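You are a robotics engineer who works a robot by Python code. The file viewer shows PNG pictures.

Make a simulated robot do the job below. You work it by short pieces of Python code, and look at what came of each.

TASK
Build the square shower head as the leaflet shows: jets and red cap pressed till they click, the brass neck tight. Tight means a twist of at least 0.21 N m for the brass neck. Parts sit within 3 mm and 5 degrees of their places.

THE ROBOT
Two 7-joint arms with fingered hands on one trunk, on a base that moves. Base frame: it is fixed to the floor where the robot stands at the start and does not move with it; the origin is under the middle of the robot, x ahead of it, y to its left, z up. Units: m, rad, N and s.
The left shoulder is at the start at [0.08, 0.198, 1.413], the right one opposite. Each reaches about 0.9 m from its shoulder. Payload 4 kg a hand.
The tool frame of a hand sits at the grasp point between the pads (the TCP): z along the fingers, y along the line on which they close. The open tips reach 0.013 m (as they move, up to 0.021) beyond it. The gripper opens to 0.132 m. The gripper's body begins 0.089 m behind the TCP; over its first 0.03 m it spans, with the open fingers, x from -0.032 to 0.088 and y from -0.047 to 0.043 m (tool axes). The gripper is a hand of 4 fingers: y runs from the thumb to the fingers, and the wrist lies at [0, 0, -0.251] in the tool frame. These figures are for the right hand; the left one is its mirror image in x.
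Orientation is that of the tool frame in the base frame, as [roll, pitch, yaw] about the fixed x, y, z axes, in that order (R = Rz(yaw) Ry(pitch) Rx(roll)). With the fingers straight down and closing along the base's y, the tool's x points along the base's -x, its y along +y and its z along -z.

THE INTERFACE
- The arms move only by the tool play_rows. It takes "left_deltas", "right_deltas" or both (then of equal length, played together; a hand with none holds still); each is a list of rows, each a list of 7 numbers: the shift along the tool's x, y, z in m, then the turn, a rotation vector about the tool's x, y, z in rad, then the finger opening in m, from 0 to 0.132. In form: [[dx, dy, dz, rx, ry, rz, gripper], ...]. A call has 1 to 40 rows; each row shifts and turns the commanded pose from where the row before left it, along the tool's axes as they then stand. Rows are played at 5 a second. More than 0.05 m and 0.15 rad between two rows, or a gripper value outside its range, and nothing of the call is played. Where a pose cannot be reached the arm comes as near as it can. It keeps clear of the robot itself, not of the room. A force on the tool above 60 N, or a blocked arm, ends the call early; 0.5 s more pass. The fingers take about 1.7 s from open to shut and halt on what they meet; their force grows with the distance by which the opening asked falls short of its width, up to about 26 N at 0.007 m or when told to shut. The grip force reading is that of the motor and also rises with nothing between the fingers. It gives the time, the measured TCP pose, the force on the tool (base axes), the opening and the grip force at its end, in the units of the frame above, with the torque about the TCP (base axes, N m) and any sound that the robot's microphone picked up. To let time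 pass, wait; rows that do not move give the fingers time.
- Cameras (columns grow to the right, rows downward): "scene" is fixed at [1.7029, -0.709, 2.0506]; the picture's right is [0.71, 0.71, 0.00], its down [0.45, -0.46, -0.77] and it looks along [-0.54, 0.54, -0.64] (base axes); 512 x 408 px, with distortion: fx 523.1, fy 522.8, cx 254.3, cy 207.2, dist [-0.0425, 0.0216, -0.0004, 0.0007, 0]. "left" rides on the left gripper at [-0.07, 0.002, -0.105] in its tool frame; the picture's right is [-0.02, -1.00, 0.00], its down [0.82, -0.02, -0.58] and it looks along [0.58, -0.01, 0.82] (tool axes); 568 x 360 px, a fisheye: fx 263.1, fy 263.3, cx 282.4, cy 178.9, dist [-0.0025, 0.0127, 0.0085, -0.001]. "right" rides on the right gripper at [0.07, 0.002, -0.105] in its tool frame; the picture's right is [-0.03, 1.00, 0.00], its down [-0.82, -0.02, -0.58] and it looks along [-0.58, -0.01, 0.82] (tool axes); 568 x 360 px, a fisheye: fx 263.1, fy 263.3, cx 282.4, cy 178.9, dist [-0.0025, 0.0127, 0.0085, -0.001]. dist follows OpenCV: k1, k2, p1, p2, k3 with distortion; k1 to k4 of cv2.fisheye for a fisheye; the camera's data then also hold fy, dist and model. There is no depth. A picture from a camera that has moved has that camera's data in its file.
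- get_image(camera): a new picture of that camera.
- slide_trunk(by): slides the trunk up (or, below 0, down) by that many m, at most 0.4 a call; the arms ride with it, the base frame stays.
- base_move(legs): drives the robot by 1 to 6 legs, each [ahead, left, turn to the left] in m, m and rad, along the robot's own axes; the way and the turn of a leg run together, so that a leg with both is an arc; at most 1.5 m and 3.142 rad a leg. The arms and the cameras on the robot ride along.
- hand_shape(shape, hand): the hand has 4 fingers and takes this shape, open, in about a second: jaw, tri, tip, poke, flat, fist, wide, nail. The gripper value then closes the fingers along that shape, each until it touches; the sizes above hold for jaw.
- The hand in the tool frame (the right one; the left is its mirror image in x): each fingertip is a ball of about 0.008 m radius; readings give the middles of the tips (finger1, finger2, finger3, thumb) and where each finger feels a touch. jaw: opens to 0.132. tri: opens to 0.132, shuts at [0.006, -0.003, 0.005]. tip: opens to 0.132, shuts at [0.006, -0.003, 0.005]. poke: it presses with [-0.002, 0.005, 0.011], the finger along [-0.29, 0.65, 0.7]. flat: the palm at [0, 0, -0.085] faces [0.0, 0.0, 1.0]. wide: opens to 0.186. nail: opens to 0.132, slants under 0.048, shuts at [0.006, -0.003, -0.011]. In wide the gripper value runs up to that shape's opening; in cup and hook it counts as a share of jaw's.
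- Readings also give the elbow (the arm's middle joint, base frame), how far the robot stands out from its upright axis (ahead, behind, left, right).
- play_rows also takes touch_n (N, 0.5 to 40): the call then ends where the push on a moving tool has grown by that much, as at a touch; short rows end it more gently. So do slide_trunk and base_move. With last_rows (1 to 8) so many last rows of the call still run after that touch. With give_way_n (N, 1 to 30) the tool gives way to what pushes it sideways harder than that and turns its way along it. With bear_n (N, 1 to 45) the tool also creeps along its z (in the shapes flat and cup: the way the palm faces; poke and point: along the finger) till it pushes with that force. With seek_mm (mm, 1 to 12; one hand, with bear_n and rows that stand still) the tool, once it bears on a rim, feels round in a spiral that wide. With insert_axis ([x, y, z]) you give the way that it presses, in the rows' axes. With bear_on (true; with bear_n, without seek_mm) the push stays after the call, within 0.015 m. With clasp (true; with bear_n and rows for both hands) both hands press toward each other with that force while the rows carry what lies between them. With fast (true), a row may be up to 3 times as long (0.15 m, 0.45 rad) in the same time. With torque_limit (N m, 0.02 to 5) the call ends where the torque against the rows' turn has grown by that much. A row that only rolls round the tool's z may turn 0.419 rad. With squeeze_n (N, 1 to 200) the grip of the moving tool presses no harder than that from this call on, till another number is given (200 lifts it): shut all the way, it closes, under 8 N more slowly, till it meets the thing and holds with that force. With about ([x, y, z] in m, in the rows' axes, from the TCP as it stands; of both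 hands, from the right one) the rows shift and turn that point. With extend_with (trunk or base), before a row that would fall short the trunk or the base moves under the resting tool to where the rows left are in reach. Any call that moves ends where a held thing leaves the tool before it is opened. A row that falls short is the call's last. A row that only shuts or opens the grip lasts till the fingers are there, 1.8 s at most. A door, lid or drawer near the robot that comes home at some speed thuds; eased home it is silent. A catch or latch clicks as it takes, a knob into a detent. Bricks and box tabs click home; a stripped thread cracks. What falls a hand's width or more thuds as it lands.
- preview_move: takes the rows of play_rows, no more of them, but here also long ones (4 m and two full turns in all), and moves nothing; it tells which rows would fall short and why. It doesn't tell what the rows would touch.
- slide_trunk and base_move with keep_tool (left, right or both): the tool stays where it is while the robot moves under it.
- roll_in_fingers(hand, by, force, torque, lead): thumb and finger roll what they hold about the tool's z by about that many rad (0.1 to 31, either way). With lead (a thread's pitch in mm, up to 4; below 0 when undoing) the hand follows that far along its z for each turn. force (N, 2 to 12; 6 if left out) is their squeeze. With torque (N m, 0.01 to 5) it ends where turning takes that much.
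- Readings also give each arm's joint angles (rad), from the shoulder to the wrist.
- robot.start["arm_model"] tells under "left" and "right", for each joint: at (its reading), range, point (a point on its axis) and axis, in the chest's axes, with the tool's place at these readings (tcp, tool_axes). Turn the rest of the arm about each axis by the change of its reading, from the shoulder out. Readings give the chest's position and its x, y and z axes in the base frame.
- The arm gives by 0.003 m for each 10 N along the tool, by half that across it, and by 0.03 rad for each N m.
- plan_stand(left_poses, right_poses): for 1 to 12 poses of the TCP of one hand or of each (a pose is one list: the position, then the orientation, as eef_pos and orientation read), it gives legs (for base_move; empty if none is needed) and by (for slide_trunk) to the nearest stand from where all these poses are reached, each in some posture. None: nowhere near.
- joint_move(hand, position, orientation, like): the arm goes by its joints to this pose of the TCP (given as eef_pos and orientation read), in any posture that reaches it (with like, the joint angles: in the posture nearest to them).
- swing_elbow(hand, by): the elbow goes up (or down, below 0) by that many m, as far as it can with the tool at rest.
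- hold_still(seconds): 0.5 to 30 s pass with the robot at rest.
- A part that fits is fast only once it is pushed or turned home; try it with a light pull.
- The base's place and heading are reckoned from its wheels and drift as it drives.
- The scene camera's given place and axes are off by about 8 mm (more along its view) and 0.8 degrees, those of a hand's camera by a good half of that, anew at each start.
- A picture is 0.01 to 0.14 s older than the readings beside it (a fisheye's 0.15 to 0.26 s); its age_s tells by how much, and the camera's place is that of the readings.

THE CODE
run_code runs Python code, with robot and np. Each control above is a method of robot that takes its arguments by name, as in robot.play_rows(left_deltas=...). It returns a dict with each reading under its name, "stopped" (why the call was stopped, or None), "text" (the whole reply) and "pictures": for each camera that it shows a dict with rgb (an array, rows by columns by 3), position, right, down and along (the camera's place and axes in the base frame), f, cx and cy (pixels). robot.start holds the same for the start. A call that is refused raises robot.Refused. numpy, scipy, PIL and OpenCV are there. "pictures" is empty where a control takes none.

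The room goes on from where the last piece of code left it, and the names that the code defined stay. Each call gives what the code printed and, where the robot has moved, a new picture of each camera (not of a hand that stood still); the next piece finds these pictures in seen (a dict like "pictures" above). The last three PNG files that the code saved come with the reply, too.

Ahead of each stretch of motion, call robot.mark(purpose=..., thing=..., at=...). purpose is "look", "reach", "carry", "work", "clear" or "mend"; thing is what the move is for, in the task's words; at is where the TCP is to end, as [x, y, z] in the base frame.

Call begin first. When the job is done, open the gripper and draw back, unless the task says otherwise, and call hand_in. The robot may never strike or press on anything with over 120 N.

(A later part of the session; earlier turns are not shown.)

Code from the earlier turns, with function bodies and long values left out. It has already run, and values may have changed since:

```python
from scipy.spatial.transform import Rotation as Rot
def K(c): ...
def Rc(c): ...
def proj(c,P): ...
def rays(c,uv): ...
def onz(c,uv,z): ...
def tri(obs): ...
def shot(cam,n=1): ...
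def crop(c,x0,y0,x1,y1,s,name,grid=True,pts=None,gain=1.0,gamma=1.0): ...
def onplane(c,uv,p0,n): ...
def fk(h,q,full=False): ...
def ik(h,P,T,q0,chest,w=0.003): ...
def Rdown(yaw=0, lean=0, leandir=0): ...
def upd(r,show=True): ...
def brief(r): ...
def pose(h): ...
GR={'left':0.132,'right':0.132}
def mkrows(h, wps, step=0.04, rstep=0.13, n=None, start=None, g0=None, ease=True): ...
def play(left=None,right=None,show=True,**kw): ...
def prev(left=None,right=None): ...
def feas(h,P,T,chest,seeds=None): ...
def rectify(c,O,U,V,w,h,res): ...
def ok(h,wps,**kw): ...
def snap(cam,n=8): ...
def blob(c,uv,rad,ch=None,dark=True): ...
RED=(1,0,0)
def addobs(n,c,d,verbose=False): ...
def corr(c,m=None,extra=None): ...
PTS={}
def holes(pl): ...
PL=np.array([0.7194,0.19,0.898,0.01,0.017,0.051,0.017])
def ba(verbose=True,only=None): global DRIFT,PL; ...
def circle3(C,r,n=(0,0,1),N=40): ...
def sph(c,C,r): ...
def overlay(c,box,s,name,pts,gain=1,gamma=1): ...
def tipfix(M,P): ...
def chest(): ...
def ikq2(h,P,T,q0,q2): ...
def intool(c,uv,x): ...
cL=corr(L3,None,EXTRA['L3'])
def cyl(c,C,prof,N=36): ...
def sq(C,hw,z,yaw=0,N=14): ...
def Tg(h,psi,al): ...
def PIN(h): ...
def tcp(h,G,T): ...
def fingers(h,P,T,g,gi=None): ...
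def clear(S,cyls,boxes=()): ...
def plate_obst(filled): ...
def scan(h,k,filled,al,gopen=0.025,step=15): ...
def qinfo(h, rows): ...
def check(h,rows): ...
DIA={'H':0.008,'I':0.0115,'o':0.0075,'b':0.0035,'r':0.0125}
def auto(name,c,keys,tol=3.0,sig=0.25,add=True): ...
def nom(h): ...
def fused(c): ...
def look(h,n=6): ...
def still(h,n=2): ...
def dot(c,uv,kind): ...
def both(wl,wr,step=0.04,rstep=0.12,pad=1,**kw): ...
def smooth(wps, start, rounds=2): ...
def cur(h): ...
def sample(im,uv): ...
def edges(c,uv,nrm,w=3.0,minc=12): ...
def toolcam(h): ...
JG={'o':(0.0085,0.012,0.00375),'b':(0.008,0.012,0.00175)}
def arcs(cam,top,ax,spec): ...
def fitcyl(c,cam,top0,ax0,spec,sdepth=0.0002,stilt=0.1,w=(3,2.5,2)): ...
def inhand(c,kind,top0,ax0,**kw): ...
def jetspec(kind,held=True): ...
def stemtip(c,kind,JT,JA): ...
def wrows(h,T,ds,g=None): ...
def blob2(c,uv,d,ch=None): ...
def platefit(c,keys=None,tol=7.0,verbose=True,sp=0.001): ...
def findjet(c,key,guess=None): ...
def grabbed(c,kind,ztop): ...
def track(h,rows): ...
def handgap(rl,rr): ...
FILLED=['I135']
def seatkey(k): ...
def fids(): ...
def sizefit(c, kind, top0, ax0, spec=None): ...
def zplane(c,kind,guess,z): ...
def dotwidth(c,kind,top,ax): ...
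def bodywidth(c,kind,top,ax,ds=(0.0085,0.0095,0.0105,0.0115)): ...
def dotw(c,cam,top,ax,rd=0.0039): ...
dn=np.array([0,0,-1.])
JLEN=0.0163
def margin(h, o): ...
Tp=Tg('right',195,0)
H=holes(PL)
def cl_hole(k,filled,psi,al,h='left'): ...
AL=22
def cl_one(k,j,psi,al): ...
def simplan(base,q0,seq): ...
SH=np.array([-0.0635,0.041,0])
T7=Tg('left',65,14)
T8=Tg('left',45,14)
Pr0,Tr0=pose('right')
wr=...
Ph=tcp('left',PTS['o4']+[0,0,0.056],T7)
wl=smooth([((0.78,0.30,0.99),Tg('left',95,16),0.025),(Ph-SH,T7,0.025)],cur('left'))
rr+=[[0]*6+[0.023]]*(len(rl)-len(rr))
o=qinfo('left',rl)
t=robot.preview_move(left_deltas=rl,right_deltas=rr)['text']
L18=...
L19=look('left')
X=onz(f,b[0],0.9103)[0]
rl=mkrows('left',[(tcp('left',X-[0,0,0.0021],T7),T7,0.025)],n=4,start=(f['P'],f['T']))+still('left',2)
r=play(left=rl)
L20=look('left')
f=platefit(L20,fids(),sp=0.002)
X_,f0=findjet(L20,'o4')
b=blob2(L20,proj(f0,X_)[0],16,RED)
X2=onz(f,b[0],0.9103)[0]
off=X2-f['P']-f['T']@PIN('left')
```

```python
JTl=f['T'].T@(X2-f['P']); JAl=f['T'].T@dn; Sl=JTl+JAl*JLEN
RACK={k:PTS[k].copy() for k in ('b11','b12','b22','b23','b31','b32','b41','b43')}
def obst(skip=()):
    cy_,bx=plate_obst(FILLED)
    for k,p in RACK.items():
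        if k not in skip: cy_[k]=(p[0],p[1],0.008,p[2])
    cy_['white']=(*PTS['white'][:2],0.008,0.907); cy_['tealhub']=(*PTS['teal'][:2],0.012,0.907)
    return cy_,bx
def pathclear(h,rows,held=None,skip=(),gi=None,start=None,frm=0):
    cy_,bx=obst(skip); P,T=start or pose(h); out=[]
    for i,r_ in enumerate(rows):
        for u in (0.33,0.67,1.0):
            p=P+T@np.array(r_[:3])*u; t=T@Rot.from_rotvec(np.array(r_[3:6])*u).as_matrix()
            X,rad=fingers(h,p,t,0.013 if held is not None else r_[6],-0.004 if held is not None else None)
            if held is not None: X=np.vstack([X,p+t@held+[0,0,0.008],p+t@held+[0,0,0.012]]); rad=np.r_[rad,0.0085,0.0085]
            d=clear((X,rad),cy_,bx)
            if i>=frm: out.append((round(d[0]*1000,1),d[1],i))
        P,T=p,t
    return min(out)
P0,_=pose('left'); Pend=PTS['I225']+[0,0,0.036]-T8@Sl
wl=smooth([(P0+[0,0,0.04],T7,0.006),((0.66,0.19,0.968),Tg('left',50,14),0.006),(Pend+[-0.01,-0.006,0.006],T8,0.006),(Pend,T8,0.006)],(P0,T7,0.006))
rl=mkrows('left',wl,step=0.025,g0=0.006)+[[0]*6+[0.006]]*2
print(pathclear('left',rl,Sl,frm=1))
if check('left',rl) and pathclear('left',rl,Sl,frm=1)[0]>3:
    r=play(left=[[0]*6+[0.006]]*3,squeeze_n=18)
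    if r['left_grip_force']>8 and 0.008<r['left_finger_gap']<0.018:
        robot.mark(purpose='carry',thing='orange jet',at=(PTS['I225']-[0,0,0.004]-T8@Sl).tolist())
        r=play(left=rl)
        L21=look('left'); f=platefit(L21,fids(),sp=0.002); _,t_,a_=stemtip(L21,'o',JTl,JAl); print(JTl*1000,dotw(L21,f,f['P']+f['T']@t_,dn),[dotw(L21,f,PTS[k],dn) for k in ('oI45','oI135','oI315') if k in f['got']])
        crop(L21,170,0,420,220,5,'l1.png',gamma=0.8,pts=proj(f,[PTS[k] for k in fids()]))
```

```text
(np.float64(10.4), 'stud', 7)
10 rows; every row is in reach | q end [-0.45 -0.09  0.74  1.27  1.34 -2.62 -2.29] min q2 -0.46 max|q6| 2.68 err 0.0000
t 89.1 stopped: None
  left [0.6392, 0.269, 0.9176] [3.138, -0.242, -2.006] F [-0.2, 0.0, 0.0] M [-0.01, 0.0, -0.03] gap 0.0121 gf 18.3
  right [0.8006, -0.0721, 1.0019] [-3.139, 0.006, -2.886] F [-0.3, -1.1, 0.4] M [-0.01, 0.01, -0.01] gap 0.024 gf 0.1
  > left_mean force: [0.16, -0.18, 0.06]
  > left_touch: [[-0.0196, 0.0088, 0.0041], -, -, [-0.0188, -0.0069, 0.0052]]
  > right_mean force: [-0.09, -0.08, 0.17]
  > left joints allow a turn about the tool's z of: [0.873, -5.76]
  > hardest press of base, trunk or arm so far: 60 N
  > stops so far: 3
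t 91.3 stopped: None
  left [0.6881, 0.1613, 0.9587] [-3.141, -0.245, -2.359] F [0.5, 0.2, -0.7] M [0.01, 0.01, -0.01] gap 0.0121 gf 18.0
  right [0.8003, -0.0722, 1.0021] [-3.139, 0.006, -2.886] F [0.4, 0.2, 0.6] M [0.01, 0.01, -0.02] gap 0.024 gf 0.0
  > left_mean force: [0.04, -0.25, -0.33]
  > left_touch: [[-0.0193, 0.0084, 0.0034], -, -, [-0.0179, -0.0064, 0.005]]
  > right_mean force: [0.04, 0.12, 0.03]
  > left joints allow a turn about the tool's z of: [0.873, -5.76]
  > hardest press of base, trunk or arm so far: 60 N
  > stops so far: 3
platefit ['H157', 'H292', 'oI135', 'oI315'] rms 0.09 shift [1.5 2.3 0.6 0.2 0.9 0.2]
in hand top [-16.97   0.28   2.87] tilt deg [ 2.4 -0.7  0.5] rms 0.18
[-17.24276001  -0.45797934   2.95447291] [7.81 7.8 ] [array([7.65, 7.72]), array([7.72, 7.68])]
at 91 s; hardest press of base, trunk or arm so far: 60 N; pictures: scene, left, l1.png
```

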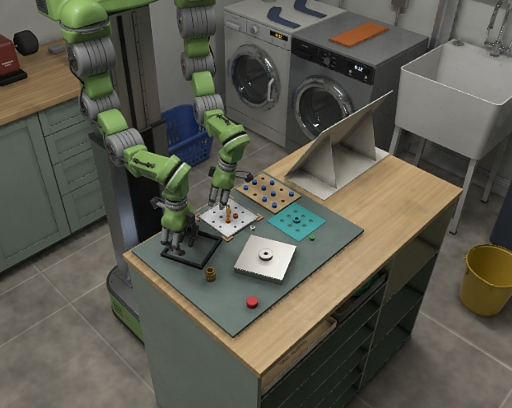

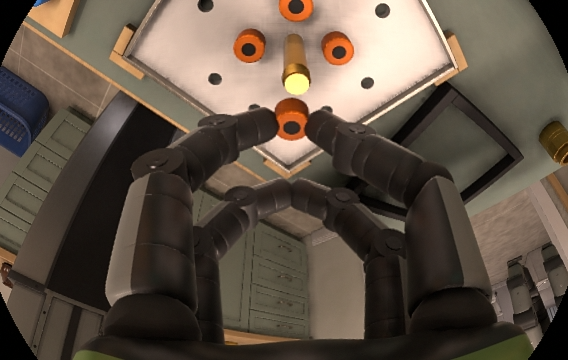

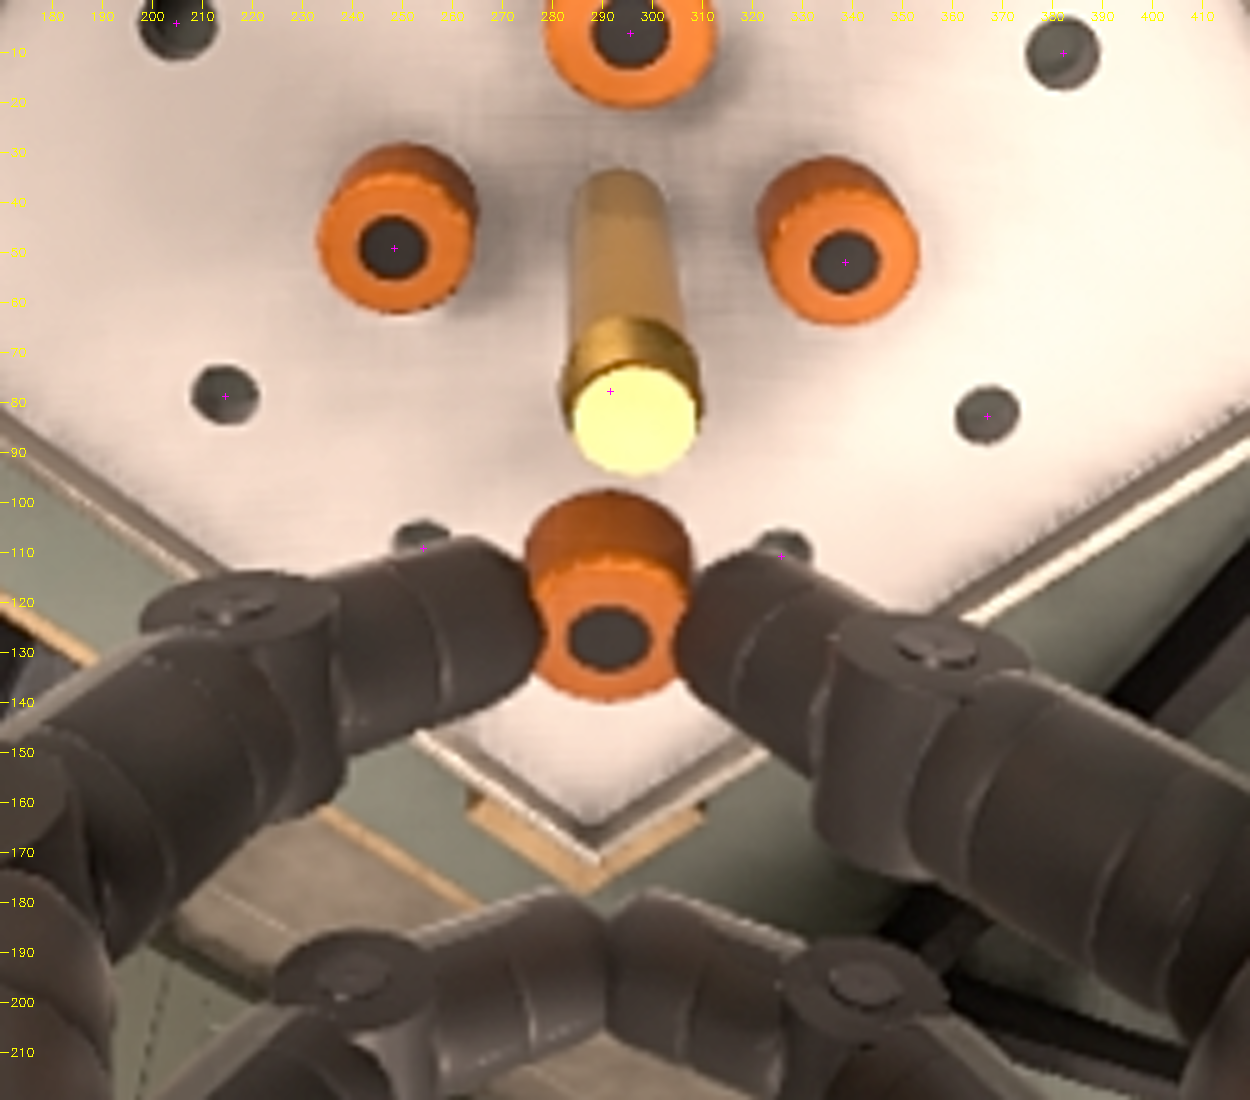

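```python
R28=look('right'); fr=platefit(R28,fids(),sp=0.002); Xj=f['P']+f['T']@t_; uv=proj(fr,Xj)[0]; print(uv)
crop(R28,470,30,568,150,9,'r1.png',pts=np.vstack([[uv],proj(fr,[PTS[k] for k in fids()])]))
```

```text
platefit ['H22', 'H67', 'H247', 'H292', 'H337', 'oI45', 'I225', 'oI315'] rms 0.06 shift [ 1.2  1.9 -0.6 -0.4 -0.1  0.8]
[560.02212723 107.71164677]
at 91 s; hardest press of base, trunk or arm so far: 60 N; pictures: r1.png
```

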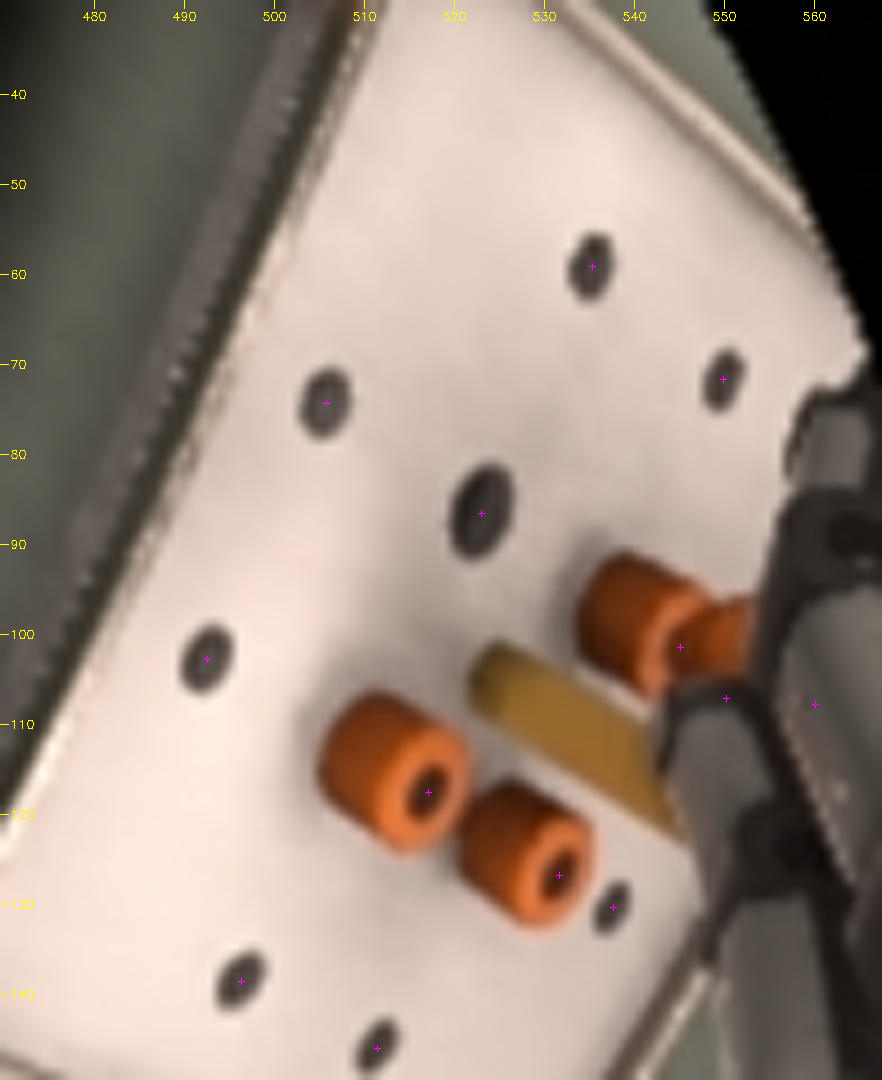

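```python
def shiftmap(d):
    global PL,H
    d=np.array(d)
    for k in PTS: PTS[k]=PTS[k]+d
    for k in RACK: RACK[k]=RACK[k]+d
    PL=PL.copy(); PL[:3]+=d; H=holes(PL)
shiftmap([-0.0013,-0.0021,0])
f=platefit(L21,fids())
cam=toolcam('left'); ray=(t_-cam['position'])/np.linalg.norm(t_-cam['position']); Sl=t_-ray*0.0006+JAl*JLEN+(a_-JAl)*JLEN*0.3
def mouth(h,key,S,T,f,n=5,z=0.003):
    rows=mkrows(h,[(PTS[key]+[0,0,z]-T@S,T,GR[h])],n=n,start=(f['P'],f['T']))+still(h,2)
    play(**{h:rows},show=False); c=look(h); f=platefit(c,fids()); e=f['P']+f['T']@S-PTS[key]; print('stem over hole mm',(e*1000).round(2)); return c,f,e
def press(h,key,S,f,e,thing,force=17):
    n=int(np.ceil((e[2]+0.004+0.0095)/0.0015))
    rows=wrows(h,f['T'],[(-e[0]*0.8,-e[1]*0.8,-0.0005)]+[(0,0,-0.0015)]*n)
    robot.mark(purpose='work',thing=thing,at=(PTS[key]-[0,0,0.004]-f['T']@S).tolist())
    r=play(**{h:rows},touch_n=force); c=look(h); f=platefit(c,fids()); e=f['P']+f['T']@S-PTS[key]; print('stem over hole mm',(e*1000).round(2))
    return 'snap' in r['text'],c,f,e
c,f,e=mouth('left','I225',Sl,T8,f)
if np.hypot(e[0],e[1])<0.0025:
    okk,c,f,e=press('left','I225',Sl,f,e,'orange jet'); print('snap',okk)
```

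```text
platefit ['H157', 'H292', 'H337', 'oI135', 'oI315'] rms 0.08 shift [0.2 0.2 0.6 0.3 0.7 0.2]
platefit ['H112', 'H157', 'H292', 'H337', 'oI45', 'oI135', 'oI315'] rms 0.17 shift [-0.9 -0.2  0.2  0.2  0.1  1.4]
stem over hole mm [-0.63 -0.25  2.98]
t 96.3 stopped: stopped in row 12 (left hand): the force on the tool changed by as much as was asked; the commanded pose now lies on the row's line, as far along as the tool got
  left [0.6895, 0.1577, 0.9184] [-3.137, -0.244, -2.35] F [0.5, 0.0, 3.0] M [0.05, 0.0, 0.0] gap 0.0122 gf 17.8
  right [0.8006, -0.0725, 1.0019] [-3.139, 0.006, -2.886] F [0.3, -0.4, 0.3] M [0.0, -0.03, 0.04] gap 0.024 gf 0.2
  > left_touch: [[-0.019, 0.009, 0.0038], -, -, [-0.0179, -0.0065, 0.0036]]
  > left joints allow a turn about the tool's z of: [0.524, -5.934]
  > heard: snap
  > hardest press of base, trunk or arm so far: 60 N
  > stops so far: 3
  > stopped in row 12 (left hand): the force on the tool changed by as much as was asked; the commanded pose now lies on the row's line, as far along as the tool got
platefit ['H112', 'H292', 'H337', 'oI45', 'oI135', 'oI315'] rms 0.16 shift [-1.2  0.7 -0.8  0.5 -0.6 -1.4]
stem over hole mm [ 0.41 -0.21 -4.51]
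snap True
at 96 s; hardest press of base, trunk or arm so far: 60 N; pictures: scene, left
```

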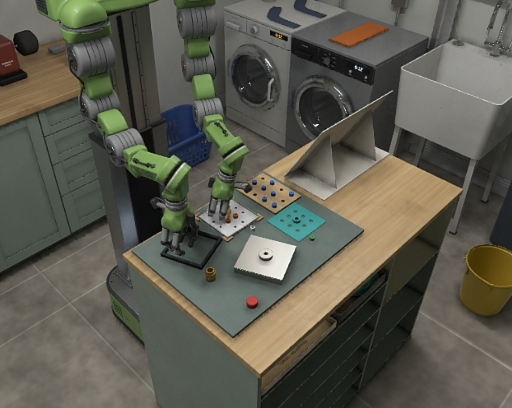

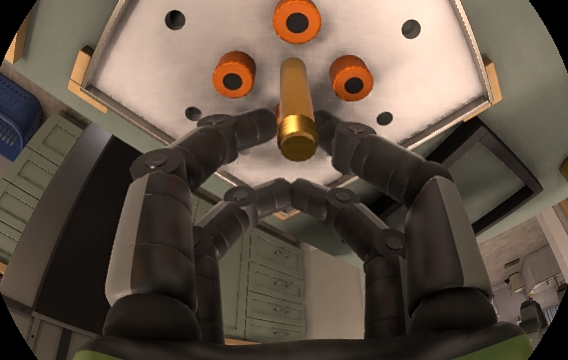

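```python
FILLED.append('I225')
print('leaflet foot',onz(cL,[(497,66),(492,192),(520,192)],0.893).round(3))
# rack grid
ks=['r13','r21','r33','r42']; A=np.array([[1,int(k[1]),int(k[2])] for k in ks]+[[1,int(k[1]),int(k[2])] for k in RACK]); B=np.array([PTS[k][:2] for k in ks]+[RACK[k][:2] for k in RACK])
co=np.linalg.lstsq(A,B,rcond=None)[0]; print('grid resid mm',((A@co-B)*1000).round(1).tolist())
for i in (1,2,3,4):
    for j in (1,2,3): PTS['r%d%d'%(i,j)]=np.r_[np.array([1,i,j])@co,0.9007]
def rfids(skip=None): return [('b' if 'b%d%d'%(i,j) in RACK else 'r')+'%d%d'%(i,j) for i in (1,2,3,4) for j in (1,2,3) if 'b%d%d'%(i,j)!=skip]
def leave_to(h,bk,psi,al=AL,via=(),g=0.024,rise=0.06):
    P0,T0=pose(h); T=Tg(h,psi,al); Ph=tcp(h,PTS[bk]+[0,0,0.016],T); s0=(P0+[0,0,0.004],T0)
    w=smooth([(P0+[0,0,rise],T0,0.022)]+list(via)+[(Ph+[0,0,0.02],T,g),(Ph,T,g)],(*s0,0.022))
    rows=[[0]*6+[0.022]]*2+wrows(h,T0,[(0,0,0.004)],0.022)+mkrows(h,w,step=0.035,rstep=0.14,start=s0,g0=0.022)+[[0]*6+[g]]*2
    return rows,T
rl,T9=leave_to('left','b43',205,via=[((0.72,0.25,0.985),Tg('left',105,18),0.024),((0.77,0.36,0.975),Tg('left',175,AL),0.024)])
print(pathclear('left',rl,frm=3),'max y',max(fingers('left',*a)[0][:,1].max() for a in track('left',rl)))
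o=qinfo('left',rl); print(margin('left',o)[::3])
if check('left',rl):
    robot.mark(purpose='reach',thing='blue jet',at=tcp('left',PTS['b43'],T9).tolist())
    r=play(left=rl)
    L22=look('left'); f=platefit(L22,rfids()); crop(L22,150,0,450,220,5,'l1.png',gamma=0.8,pts=proj(f,[PTS[k] for k in rfids()]))
```

```text
leaflet foot [[0.682 0.498 0.893]
 [0.848 0.527 0.893]
 [0.866 0.588 0.893]]
grid resid mm [[0.0, 0.1], [0.2, 0.2], [0.0, 0.2], [0.3, 0.0], [-0.0, 0.1], [-0.1, -0.0], [-0.1, -0.3], [0.0, -0.1], [-0.2, -0.1], [-0.1, -0.2], [-0.1, 0.0], [-0.1, 0.0]]
(np.float64(3.8), 'I225', 3) max y 0.4661643663586452
[(np.float64(0.069), np.float64(0.202)), (np.float64(0.065), np.float64(0.204)), (np.float64(0.039), np.float64(0.211)), (np.float64(0.021), np.float64(0.211)), (np.float64(0.008), np.float64(0.207)), (np.float64(-0.0), np.float64(0.204)), (np.float64(-0.002), np.float64(0.202)), (np.float64(0.005), np.float64(0.199)), (np.float64(0.021), np.float64(0.197))]
27 rows; every row is in reach | q end [ 0.01 -0.35  0.85  1.34  0.4  -1.8  -0.59] min q2 -0.50 max|q6| 2.55 err 0.0000
t 103.4 stopped: None
  left [0.8022, 0.4279, 0.9363] [-3.139, -0.38, 0.427] F [-0.1, 0.5, 0.0] M [0.01, 0.01, 0.01] gap 0.0243 gf 0.1
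  right [0.8006, -0.0719, 1.002] [-3.139, 0.006, -2.886] F [0.5, -0.1, -0.9] M [0.01, 0.0, 0.0] gap 0.024 gf 0.1
  > left_mean force: [0.19, -0.09, 0.23]
  > right_mean force: [-0.13, 0.06, 0.23]
  > left joints allow a turn about the tool's z of: [2.443, -3.665]
  > hardest press of base, trunk or arm so far: 60 N
  > stops so far: 3
platefit ['b41', 'r42', 'b43'] rms 0.21 shift [ 0.8 -2.1 -0.4  0.  -0.5 -0.5]
at 103 s; hardest press of base, trunk or arm so far: 60 N; pictures: scene, left, l1.png
```

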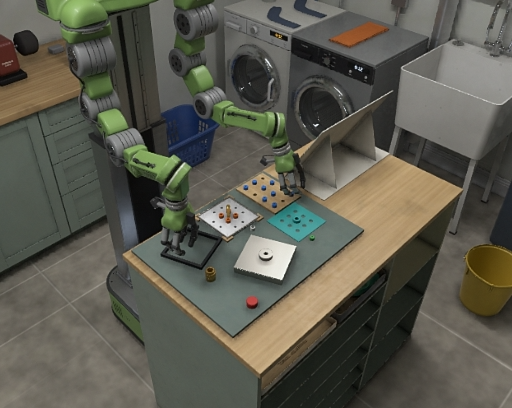

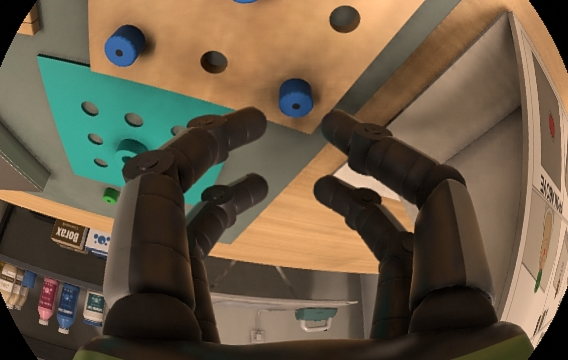

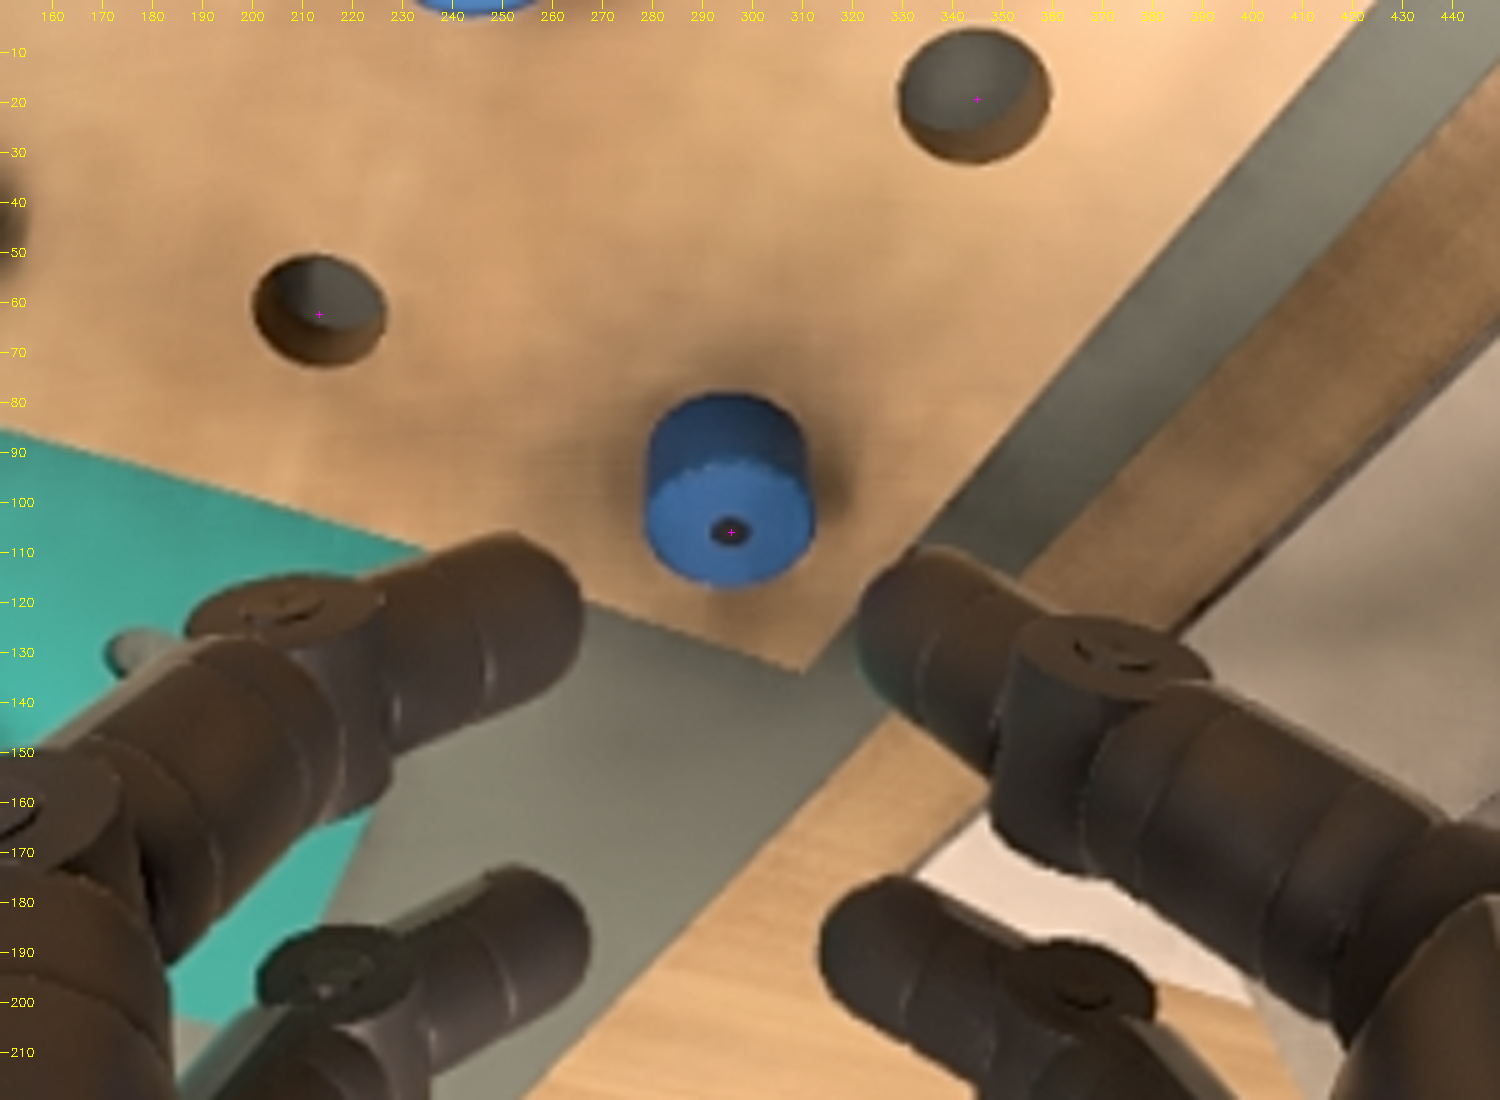

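```python
def rackfit(c,bk):
    f=platefit(c,rfids(),sp=0.0012)
    if bk not in f['got']: raise RuntimeError('jet not seen at its place')
    X=onz(f,f['got'][bk],PTS[bk][2])[0]; off=X-f['P']-f['T']@PIN(c['hand'])
    t=f['T'].T@(X-f['P']); bw=bodywidth(c,'b',t,f['T'].T@dn,ds=(0.003,0.005,0.007,0.009))
    print(bk,'top from pinch',(off*1000).round(1),'body rel %',(bw*100).round(1)); return f,X,off
def down_to(h,bk,T,f,X):
    rows=mkrows(h,[(tcp(h,X-[0,0,0.0021],T),T,GR[h])],n=4,start=(f['P'],f['T']))+still(h,2)
    r=play(**{h:rows},show=False); c=look(h); print('F',r[h+'_contact_force'],r['stopped']); return (c,*rackfit(c,bk))
f,X,off=rackfit(L22,'b43')
c,f,X,off=down_to('left','b43',T9,f,X); crop(c,220,60,390,200,6,'l1.png')
```

```text
platefit ['b41', 'r42', 'b43'] rms 0.21 shift [ 0.8 -2.1 -0.4  0.  -0.4 -0.5]
b43 top from pinch [ -0.6   2.1 -12.4] body rel % [1.3 0.1 3.4 3.3]
F [0.1, 0.1, 0.2] None
platefit ['r33', 'b41', 'r42', 'b43'] rms 0.27 shift [ 0.9 -2.6  0.   0.2  0.5 -3.3]
b43 top from pinch [0.5 1.1 1.8] body rel % [-1.5 -1.9  1.9  2. ]
at 105 s; hardest press of base, trunk or arm so far: 60 N; pictures: scene, left, l1.png
```

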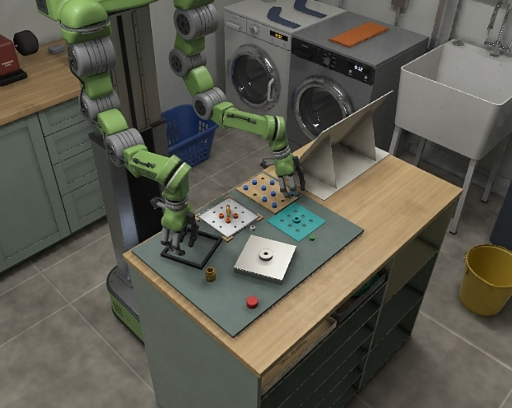

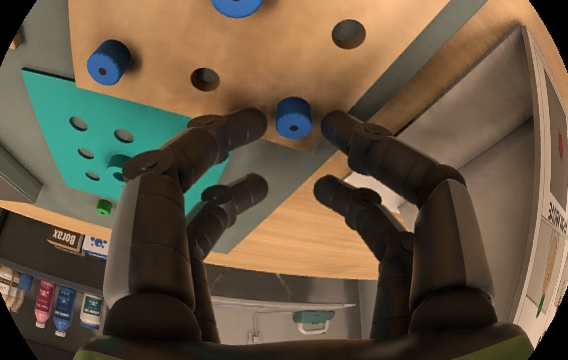

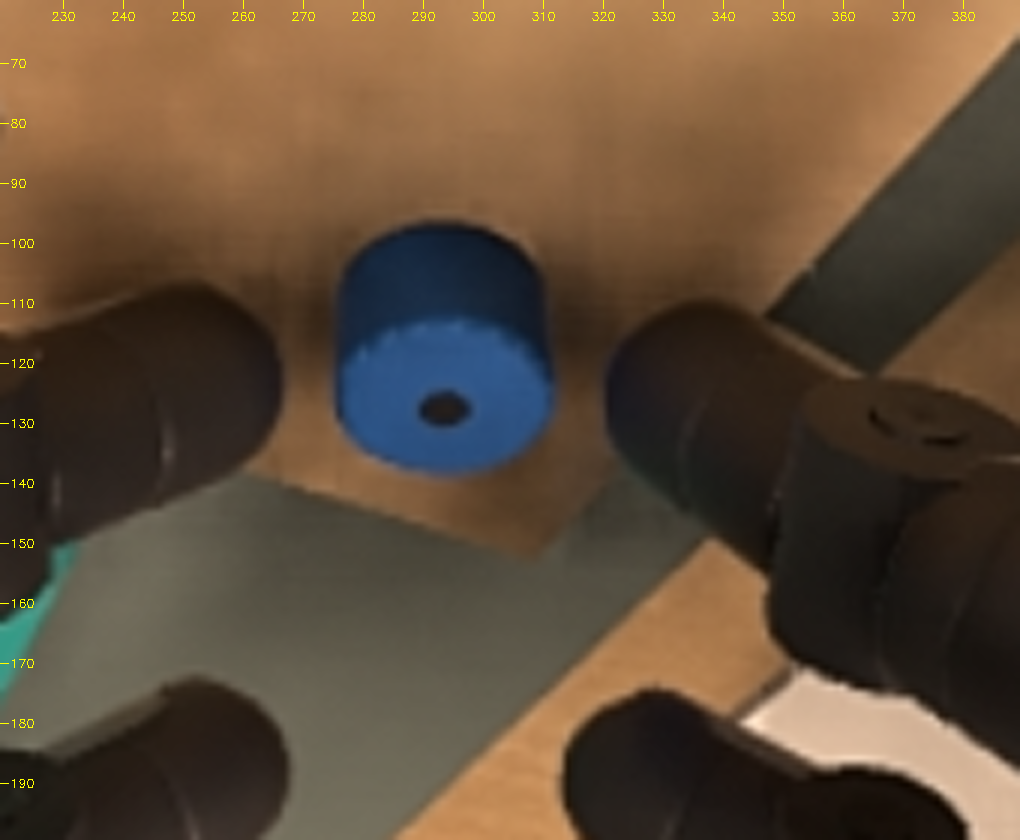

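```python
JT=f['T'].T@(X-f['P']); JA=f['T'].T@dn
for hh in (0.0115,0.012,0.0125):
    JG['b']=(0.008,hh,0.0019); t,a,e_,fr_,uv=inhand(c,'b',JT,JA,sdepth=0.00003); print(hh,(t*1000).round(2),np.degrees(a-JA).round(1),round(e_,2))
print(dotw(c,f,X,dn,rd=0.002))
```

```text
0.0115 [-16.62  -0.8    3.69] [-7.6  1.1 -3.7] 0.36
0.012 [-16.52  -0.8    3.65] [-4.7  0.8 -2.1] 0.2
0.0125 [-16.49  -0.8    3.64] [-1.7  0.5 -0.7] 0.14
[3.79 3.8 ]
at 105 s; hardest press of base, trunk or arm so far: 60 N; pictures: none, as the robot has not moved
```

```python
JG['b']=(0.008,0.0127,0.0019); DIA['b']=0.0038
for z in (0.9007,0.9,0.8995):
    for k in PTS:
        if k[0]=='r': PTS[k][2]=z
    print(z); rackfit(L22,'b43'); rackfit(c,'b43')
```

```text
0.9007
platefit ['b41', 'r42', 'b43'] rms 0.21 shift [ 0.8 -2.1 -0.4  0.  -0.4 -0.5]
b43 top from pinch [ -0.6   2.1 -12.4] body rel % [1.3 0.1 3.4 3.3]
platefit ['r33', 'b41', 'r42', 'b43'] rms 0.27 shift [ 0.9 -2.6  0.   0.2  0.5 -3.3]
b43 top from pinch [0.5 1.1 1.8] body rel % [-1.4 -1.9  2.   2. ]
0.9
platefit ['b41', 'r42', 'b43'] rms 0.17 shift [ 0.7 -2.1 -0.4  0.   0.5 -0.4]
b43 top from pinch [ -0.6   2.1 -12.4] body rel % [1.3 0.2 3.4 3.3]
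platefit ['r33', 'b41', 'r42', 'b43'] rms 0.15 shift [ 0.7 -2.6 -0.1  0.   0.5 -0.5]
b43 top from pinch [0.4 1.  2. ] body rel % [-1.5 -1.8  1.8  1.8]
0.8995
platefit ['b41', 'r42', 'b43'] rms 0.36 shift [ 0.7 -2.1 -0.4  0.   0.7 -0.3]
b43 top from pinch [ -0.6   2.1 -12.4] body rel % [1.3 0.1 3.4 3.3]
platefit ['b41', 'r42', 'b43'] rms 0.39 shift [ 0.8 -2.7 -0.2  0.1  0.8 -0.5]
b43 top from pinch [0.3 1.  2. ] body rel % [-1.7 -1.8  1.8  1.8]
at 105 s; hardest press of base, trunk or arm so far: 60 N; pictures: none, as the robot has not moved
```

```python
for k in PTS:
    if k[0]=='r': PTS[k][2]=0.9001
BLEN=0.0165
def grip_carry(bk,key,T,f,X,via=(),zc=0.965,h='left',hover=0.007):
    JT=f['T'].T@(X-f['P']); JA=f['T'].T@dn; S=JT+JA*BLEN
    P0,_=pose(h); Pend=PTS[key]+[0,0,hover]-T@S; top=lambda P:np.r_[P[:2],zc]
    w=smooth([(top(P0),T,0.005)]+[(np.r_[v,zc],T,0.005) for v in via]+[(top(Pend),T,0.005),(Pend,T,0.005)],(P0+[0,0,0.008],T,0.005))
    rows=wrows(h,T,[(0,0,0.008)],0.005)+mkrows(h,w,step=0.03,start=(P0+[0,0,0.008],T),g0=0.005)+[[0]*6+[0.005]]*2
    pc=pathclear(h,rows,S,skip=(bk,),frm=1); print('path clearance',pc)
    if pc[0]<2.5 or not check(h,rows): raise RuntimeError('path')
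    r=play(**{h:[[0]*6+[0.005]]*3},squeeze_n=18,show=False); print('grip',r[h+'_finger_gap'],r[h+'_grip_force'],r.get(h+'_touch'))
    if not(r[h+'_grip_force']>8 and 0.007<r[h+'_finger_gap']<0.017): raise RuntimeError('grip')
    robot.mark(purpose='carry',thing='blue jet',at=(PTS[key]-[0,0,0.004]-T@S).tolist())
    r=play(**{h:rows},show=False); print('stopped',r['stopped'],'grip',r[h+'_finger_gap'],r[h+'_grip_force']); RACK.pop(bk)
    c=look(h); f=platefit(c,fids()); t,a,e_,fr_,uv=inhand(c,'b',JT,JA,sdepth=0.00003)
    print('in hand shift',((t-JT)*1000).round(2),'tilt',np.degrees(a-JA).round(1),'rms',round(e_,2))
    S=t+JA*BLEN+(a-JA)*BLEN*0.7; e=f['P']+f['T']@S-PTS[key]; print('stem over hole mm',(e*1000).round(2))
    crop(c,200,20,390,180,6,'l1.png',gamma=0.8,pts=np.vstack([proj(f,[PTS[k] for k in fids()]),proj(f,f['P']+f['T']@S)]))
    return c,f,e,S
f,X,off=rackfit(c,'b43')
c,f,e,S=grip_carry('b43','H22',T9,f,X,zc=0.955)
```

```text
platefit ['r33', 'b41', 'r42', 'b43'] rms 0.14 shift [ 0.8 -2.6 -0.1 -0.1  0.4 -0.9]
b43 top from pinch [0.4 1.  2. ] body rel % [-1.5 -1.9  1.8  1.8]
path clearance (np.float64(14.5), 'rim', 10)
13 rows; every row is in reach | q end [-0.57 -0.21  0.87  1.11  0.29 -1.9   0.02] min q2 -0.38 max|q6| 1.97 err 0.0000
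grip 0.0124 8.1 [[-0.0185, 0.0084, 0.0045], None, None, [-0.0186, -0.0092, 0.0045]]
stopped None grip 0.0129 8.3
platefit ['H67', 'H112', 'H337', 'oI315'] rms 0.06 shift [-0.4 -2.4 -0.9 -0.2 -1.1 -2.8]
in hand shift [ 0.47 -0.45 -0.24] tilt [-0.8 -1.2 -0.3] rms 0.2
stem over hole mm [-0.07 -2.74  8.63]
at 109 s; hardest press of base, trunk or arm so far: 60 N; pictures: scene, left, l1.png
```

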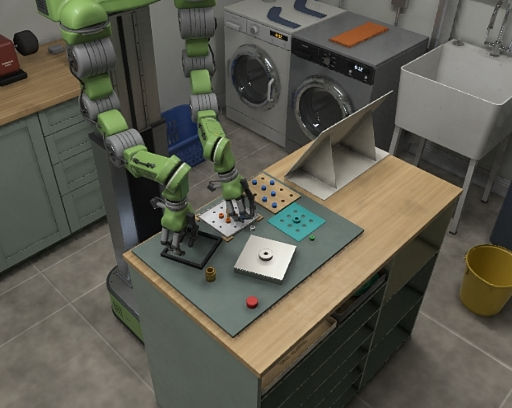

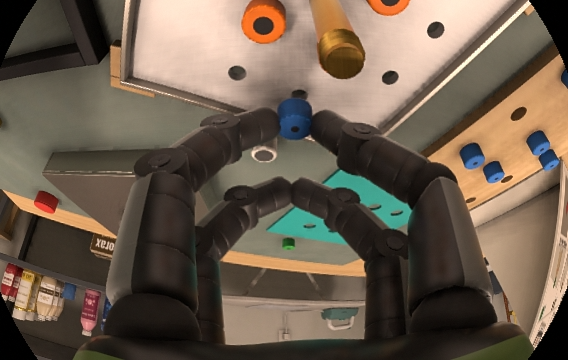

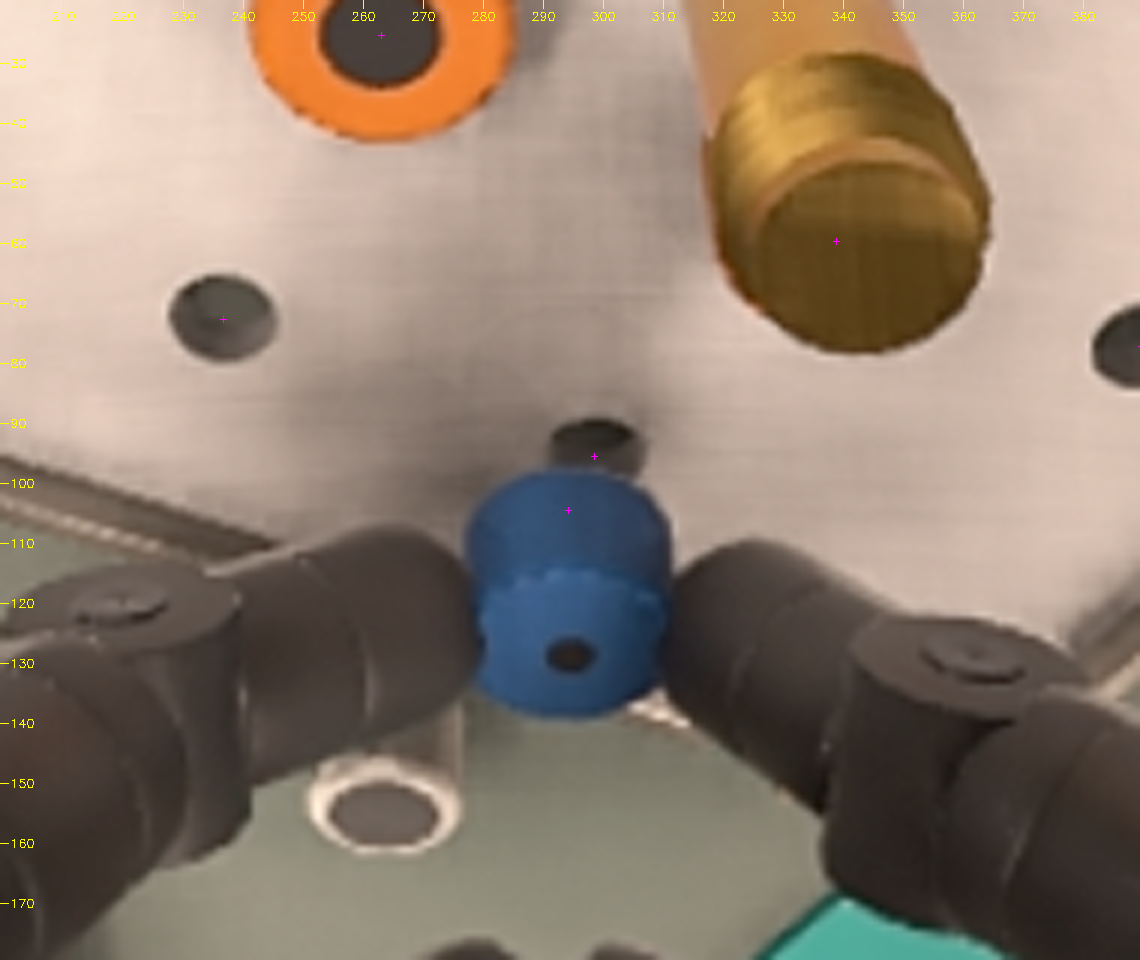

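```python
def tomouth(h,key,S,f,e,z=0.0025,g=None):
    rows=wrows(h,f['T'],[(-e[0],-e[1],-(e[2]-z)*0.4),(0,0,-(e[2]-z)*0.6)],g)+[[0]*6+[GR[h] if g is None else g]]*2
    r=play(**{h:rows},show=False,squeeze_n=18); print('grip',r[h+'_finger_gap'],r[h+'_grip_force'],'F',r[h+'_contact_force'])
    c=look(h); f=platefit(c,fids()); return c,f
JTb=S-(f['T'].T@dn)*BLEN
def stem_now(c,f,key,JT0,JA0):
    t,a,e_,fr_,uv=inhand(c,'b',JT0,JA0,sdepth=0.00003); S=t+JA0*BLEN+(a-JA0)*BLEN*0.7; e=f['P']+f['T']@S-PTS[key]
    print('in hand',(t*1000).round(2),'tilt',np.degrees(a-JA0).round(1),'rms',round(e_,2),'stem over hole mm',(e*1000).round(2)); return S,e
c,f=tomouth('left','H22',S,f,e,g=0.0); S,e=stem_now(c,f,'H22',JT,JA)
crop(c,200,20,390,180,6,'l1.png',gamma=0.8,pts=np.vstack([proj(f,[PTS[k] for k in fids()]),proj(f,f['P']+f['T']@S)]))
```

```text
grip 0.0129 8.3 F [-0.2, 0.6, -0.1]
platefit ['H67', 'H112', 'H337', 'oI315'] rms 0.05 shift [-0.6 -1.6 -0.5  0.2 -0.7 -3.4]
in hand [-16.03  -1.18   3.41] tilt [-0.1  0.1 -0. ] rms 0.4 stem over hole mm [ 0.17 -0.26  2.38]
at 110 s; hardest press of base, trunk or arm so far: 60 N; pictures: scene, left, l1.png
```

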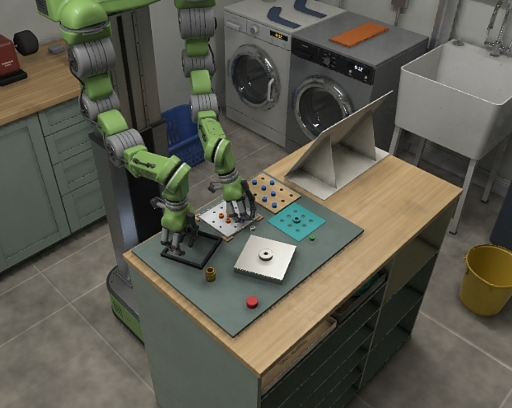

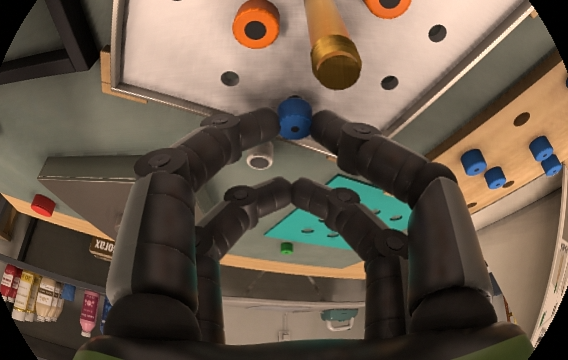

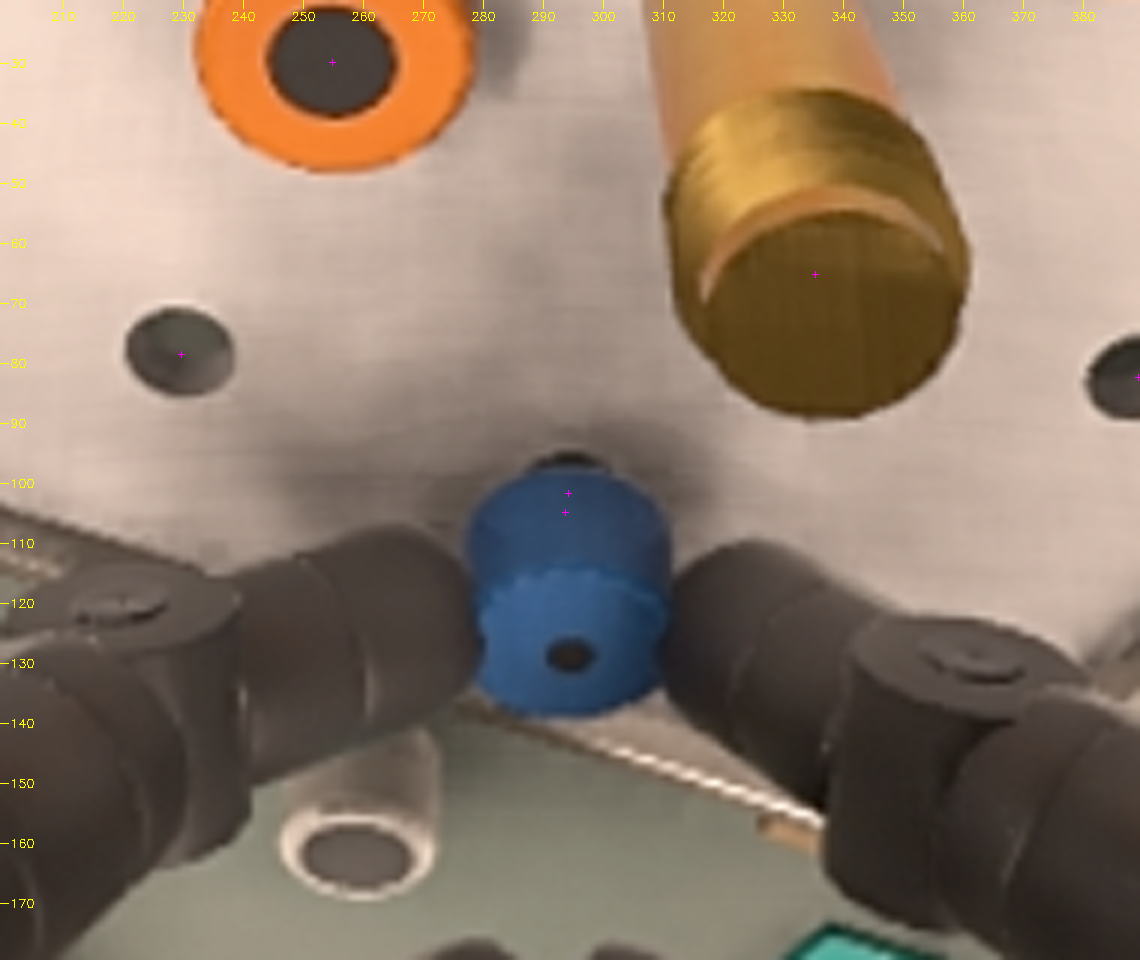

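```python
okk,c,f,e=press('left','H22',S,f,e,'blue jet',force=15); print('snap',okk)
def topoff(c,f,key):
    p=proj(f,PTS[key]+[0,0,0.0127])[0]; b=dot(c,p,'b')
    if b is not None: print('dot vs seated px',(b[0]-p).round(1),'(1 mm higher =',(proj(f,PTS[key]+[0,0,0.0137])[0]-p).round(1),')')
topoff(c,f,'H22'); crop(c,200,20,390,180,6,'l1.png',gamma=0.8)
```

```text
t 112.8 stopped: stopped in row 12 (left hand): the force on the tool changed by as much as was asked; the commanded pose now lies on the row's line, as far along as the tool got
  left [0.7821, 0.2108, 0.919] [3.138, -0.383, 0.439] F [0.3, -0.1, 2.5] M [-0.05, 0.01, 0.03] gap 0.0137 gf 18.0
  right [0.8005, -0.0726, 1.0018] [-3.139, 0.006, -2.886] F [0.0, 0.4, -0.7] M [0.02, -0.02, 0.03] gap 0.024 gf 0.0
  > left_touch: [[-0.0192, 0.0077, 0.0054], -, -, [-0.0177, -0.0084, 0.0043]]
  > left joints allow a turn about the tool's z of: [2.967, -2.967]
  > heard: snap
  > hardest press of base, trunk or arm so far: 60 N
  > stops so far: 3
  > stopped in row 12 (left hand): the force on the tool changed by as much as was asked; the commanded pose now lies on the row's line, as far along as the tool got
platefit ['H67', 'H112'] rms 0.05 shift [-0.9 -2.1 -0.2 -0.1  0.6 -0.4]
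stem over hole mm [ 1.2   0.51 -5.76]
snap True
dot vs seated px [ 1.1 -0.2] (1 mm higher = [0.  1.7] )
at 113 s; hardest press of base, trunk or arm so far: 60 N; pictures: scene, left, l1.png
```

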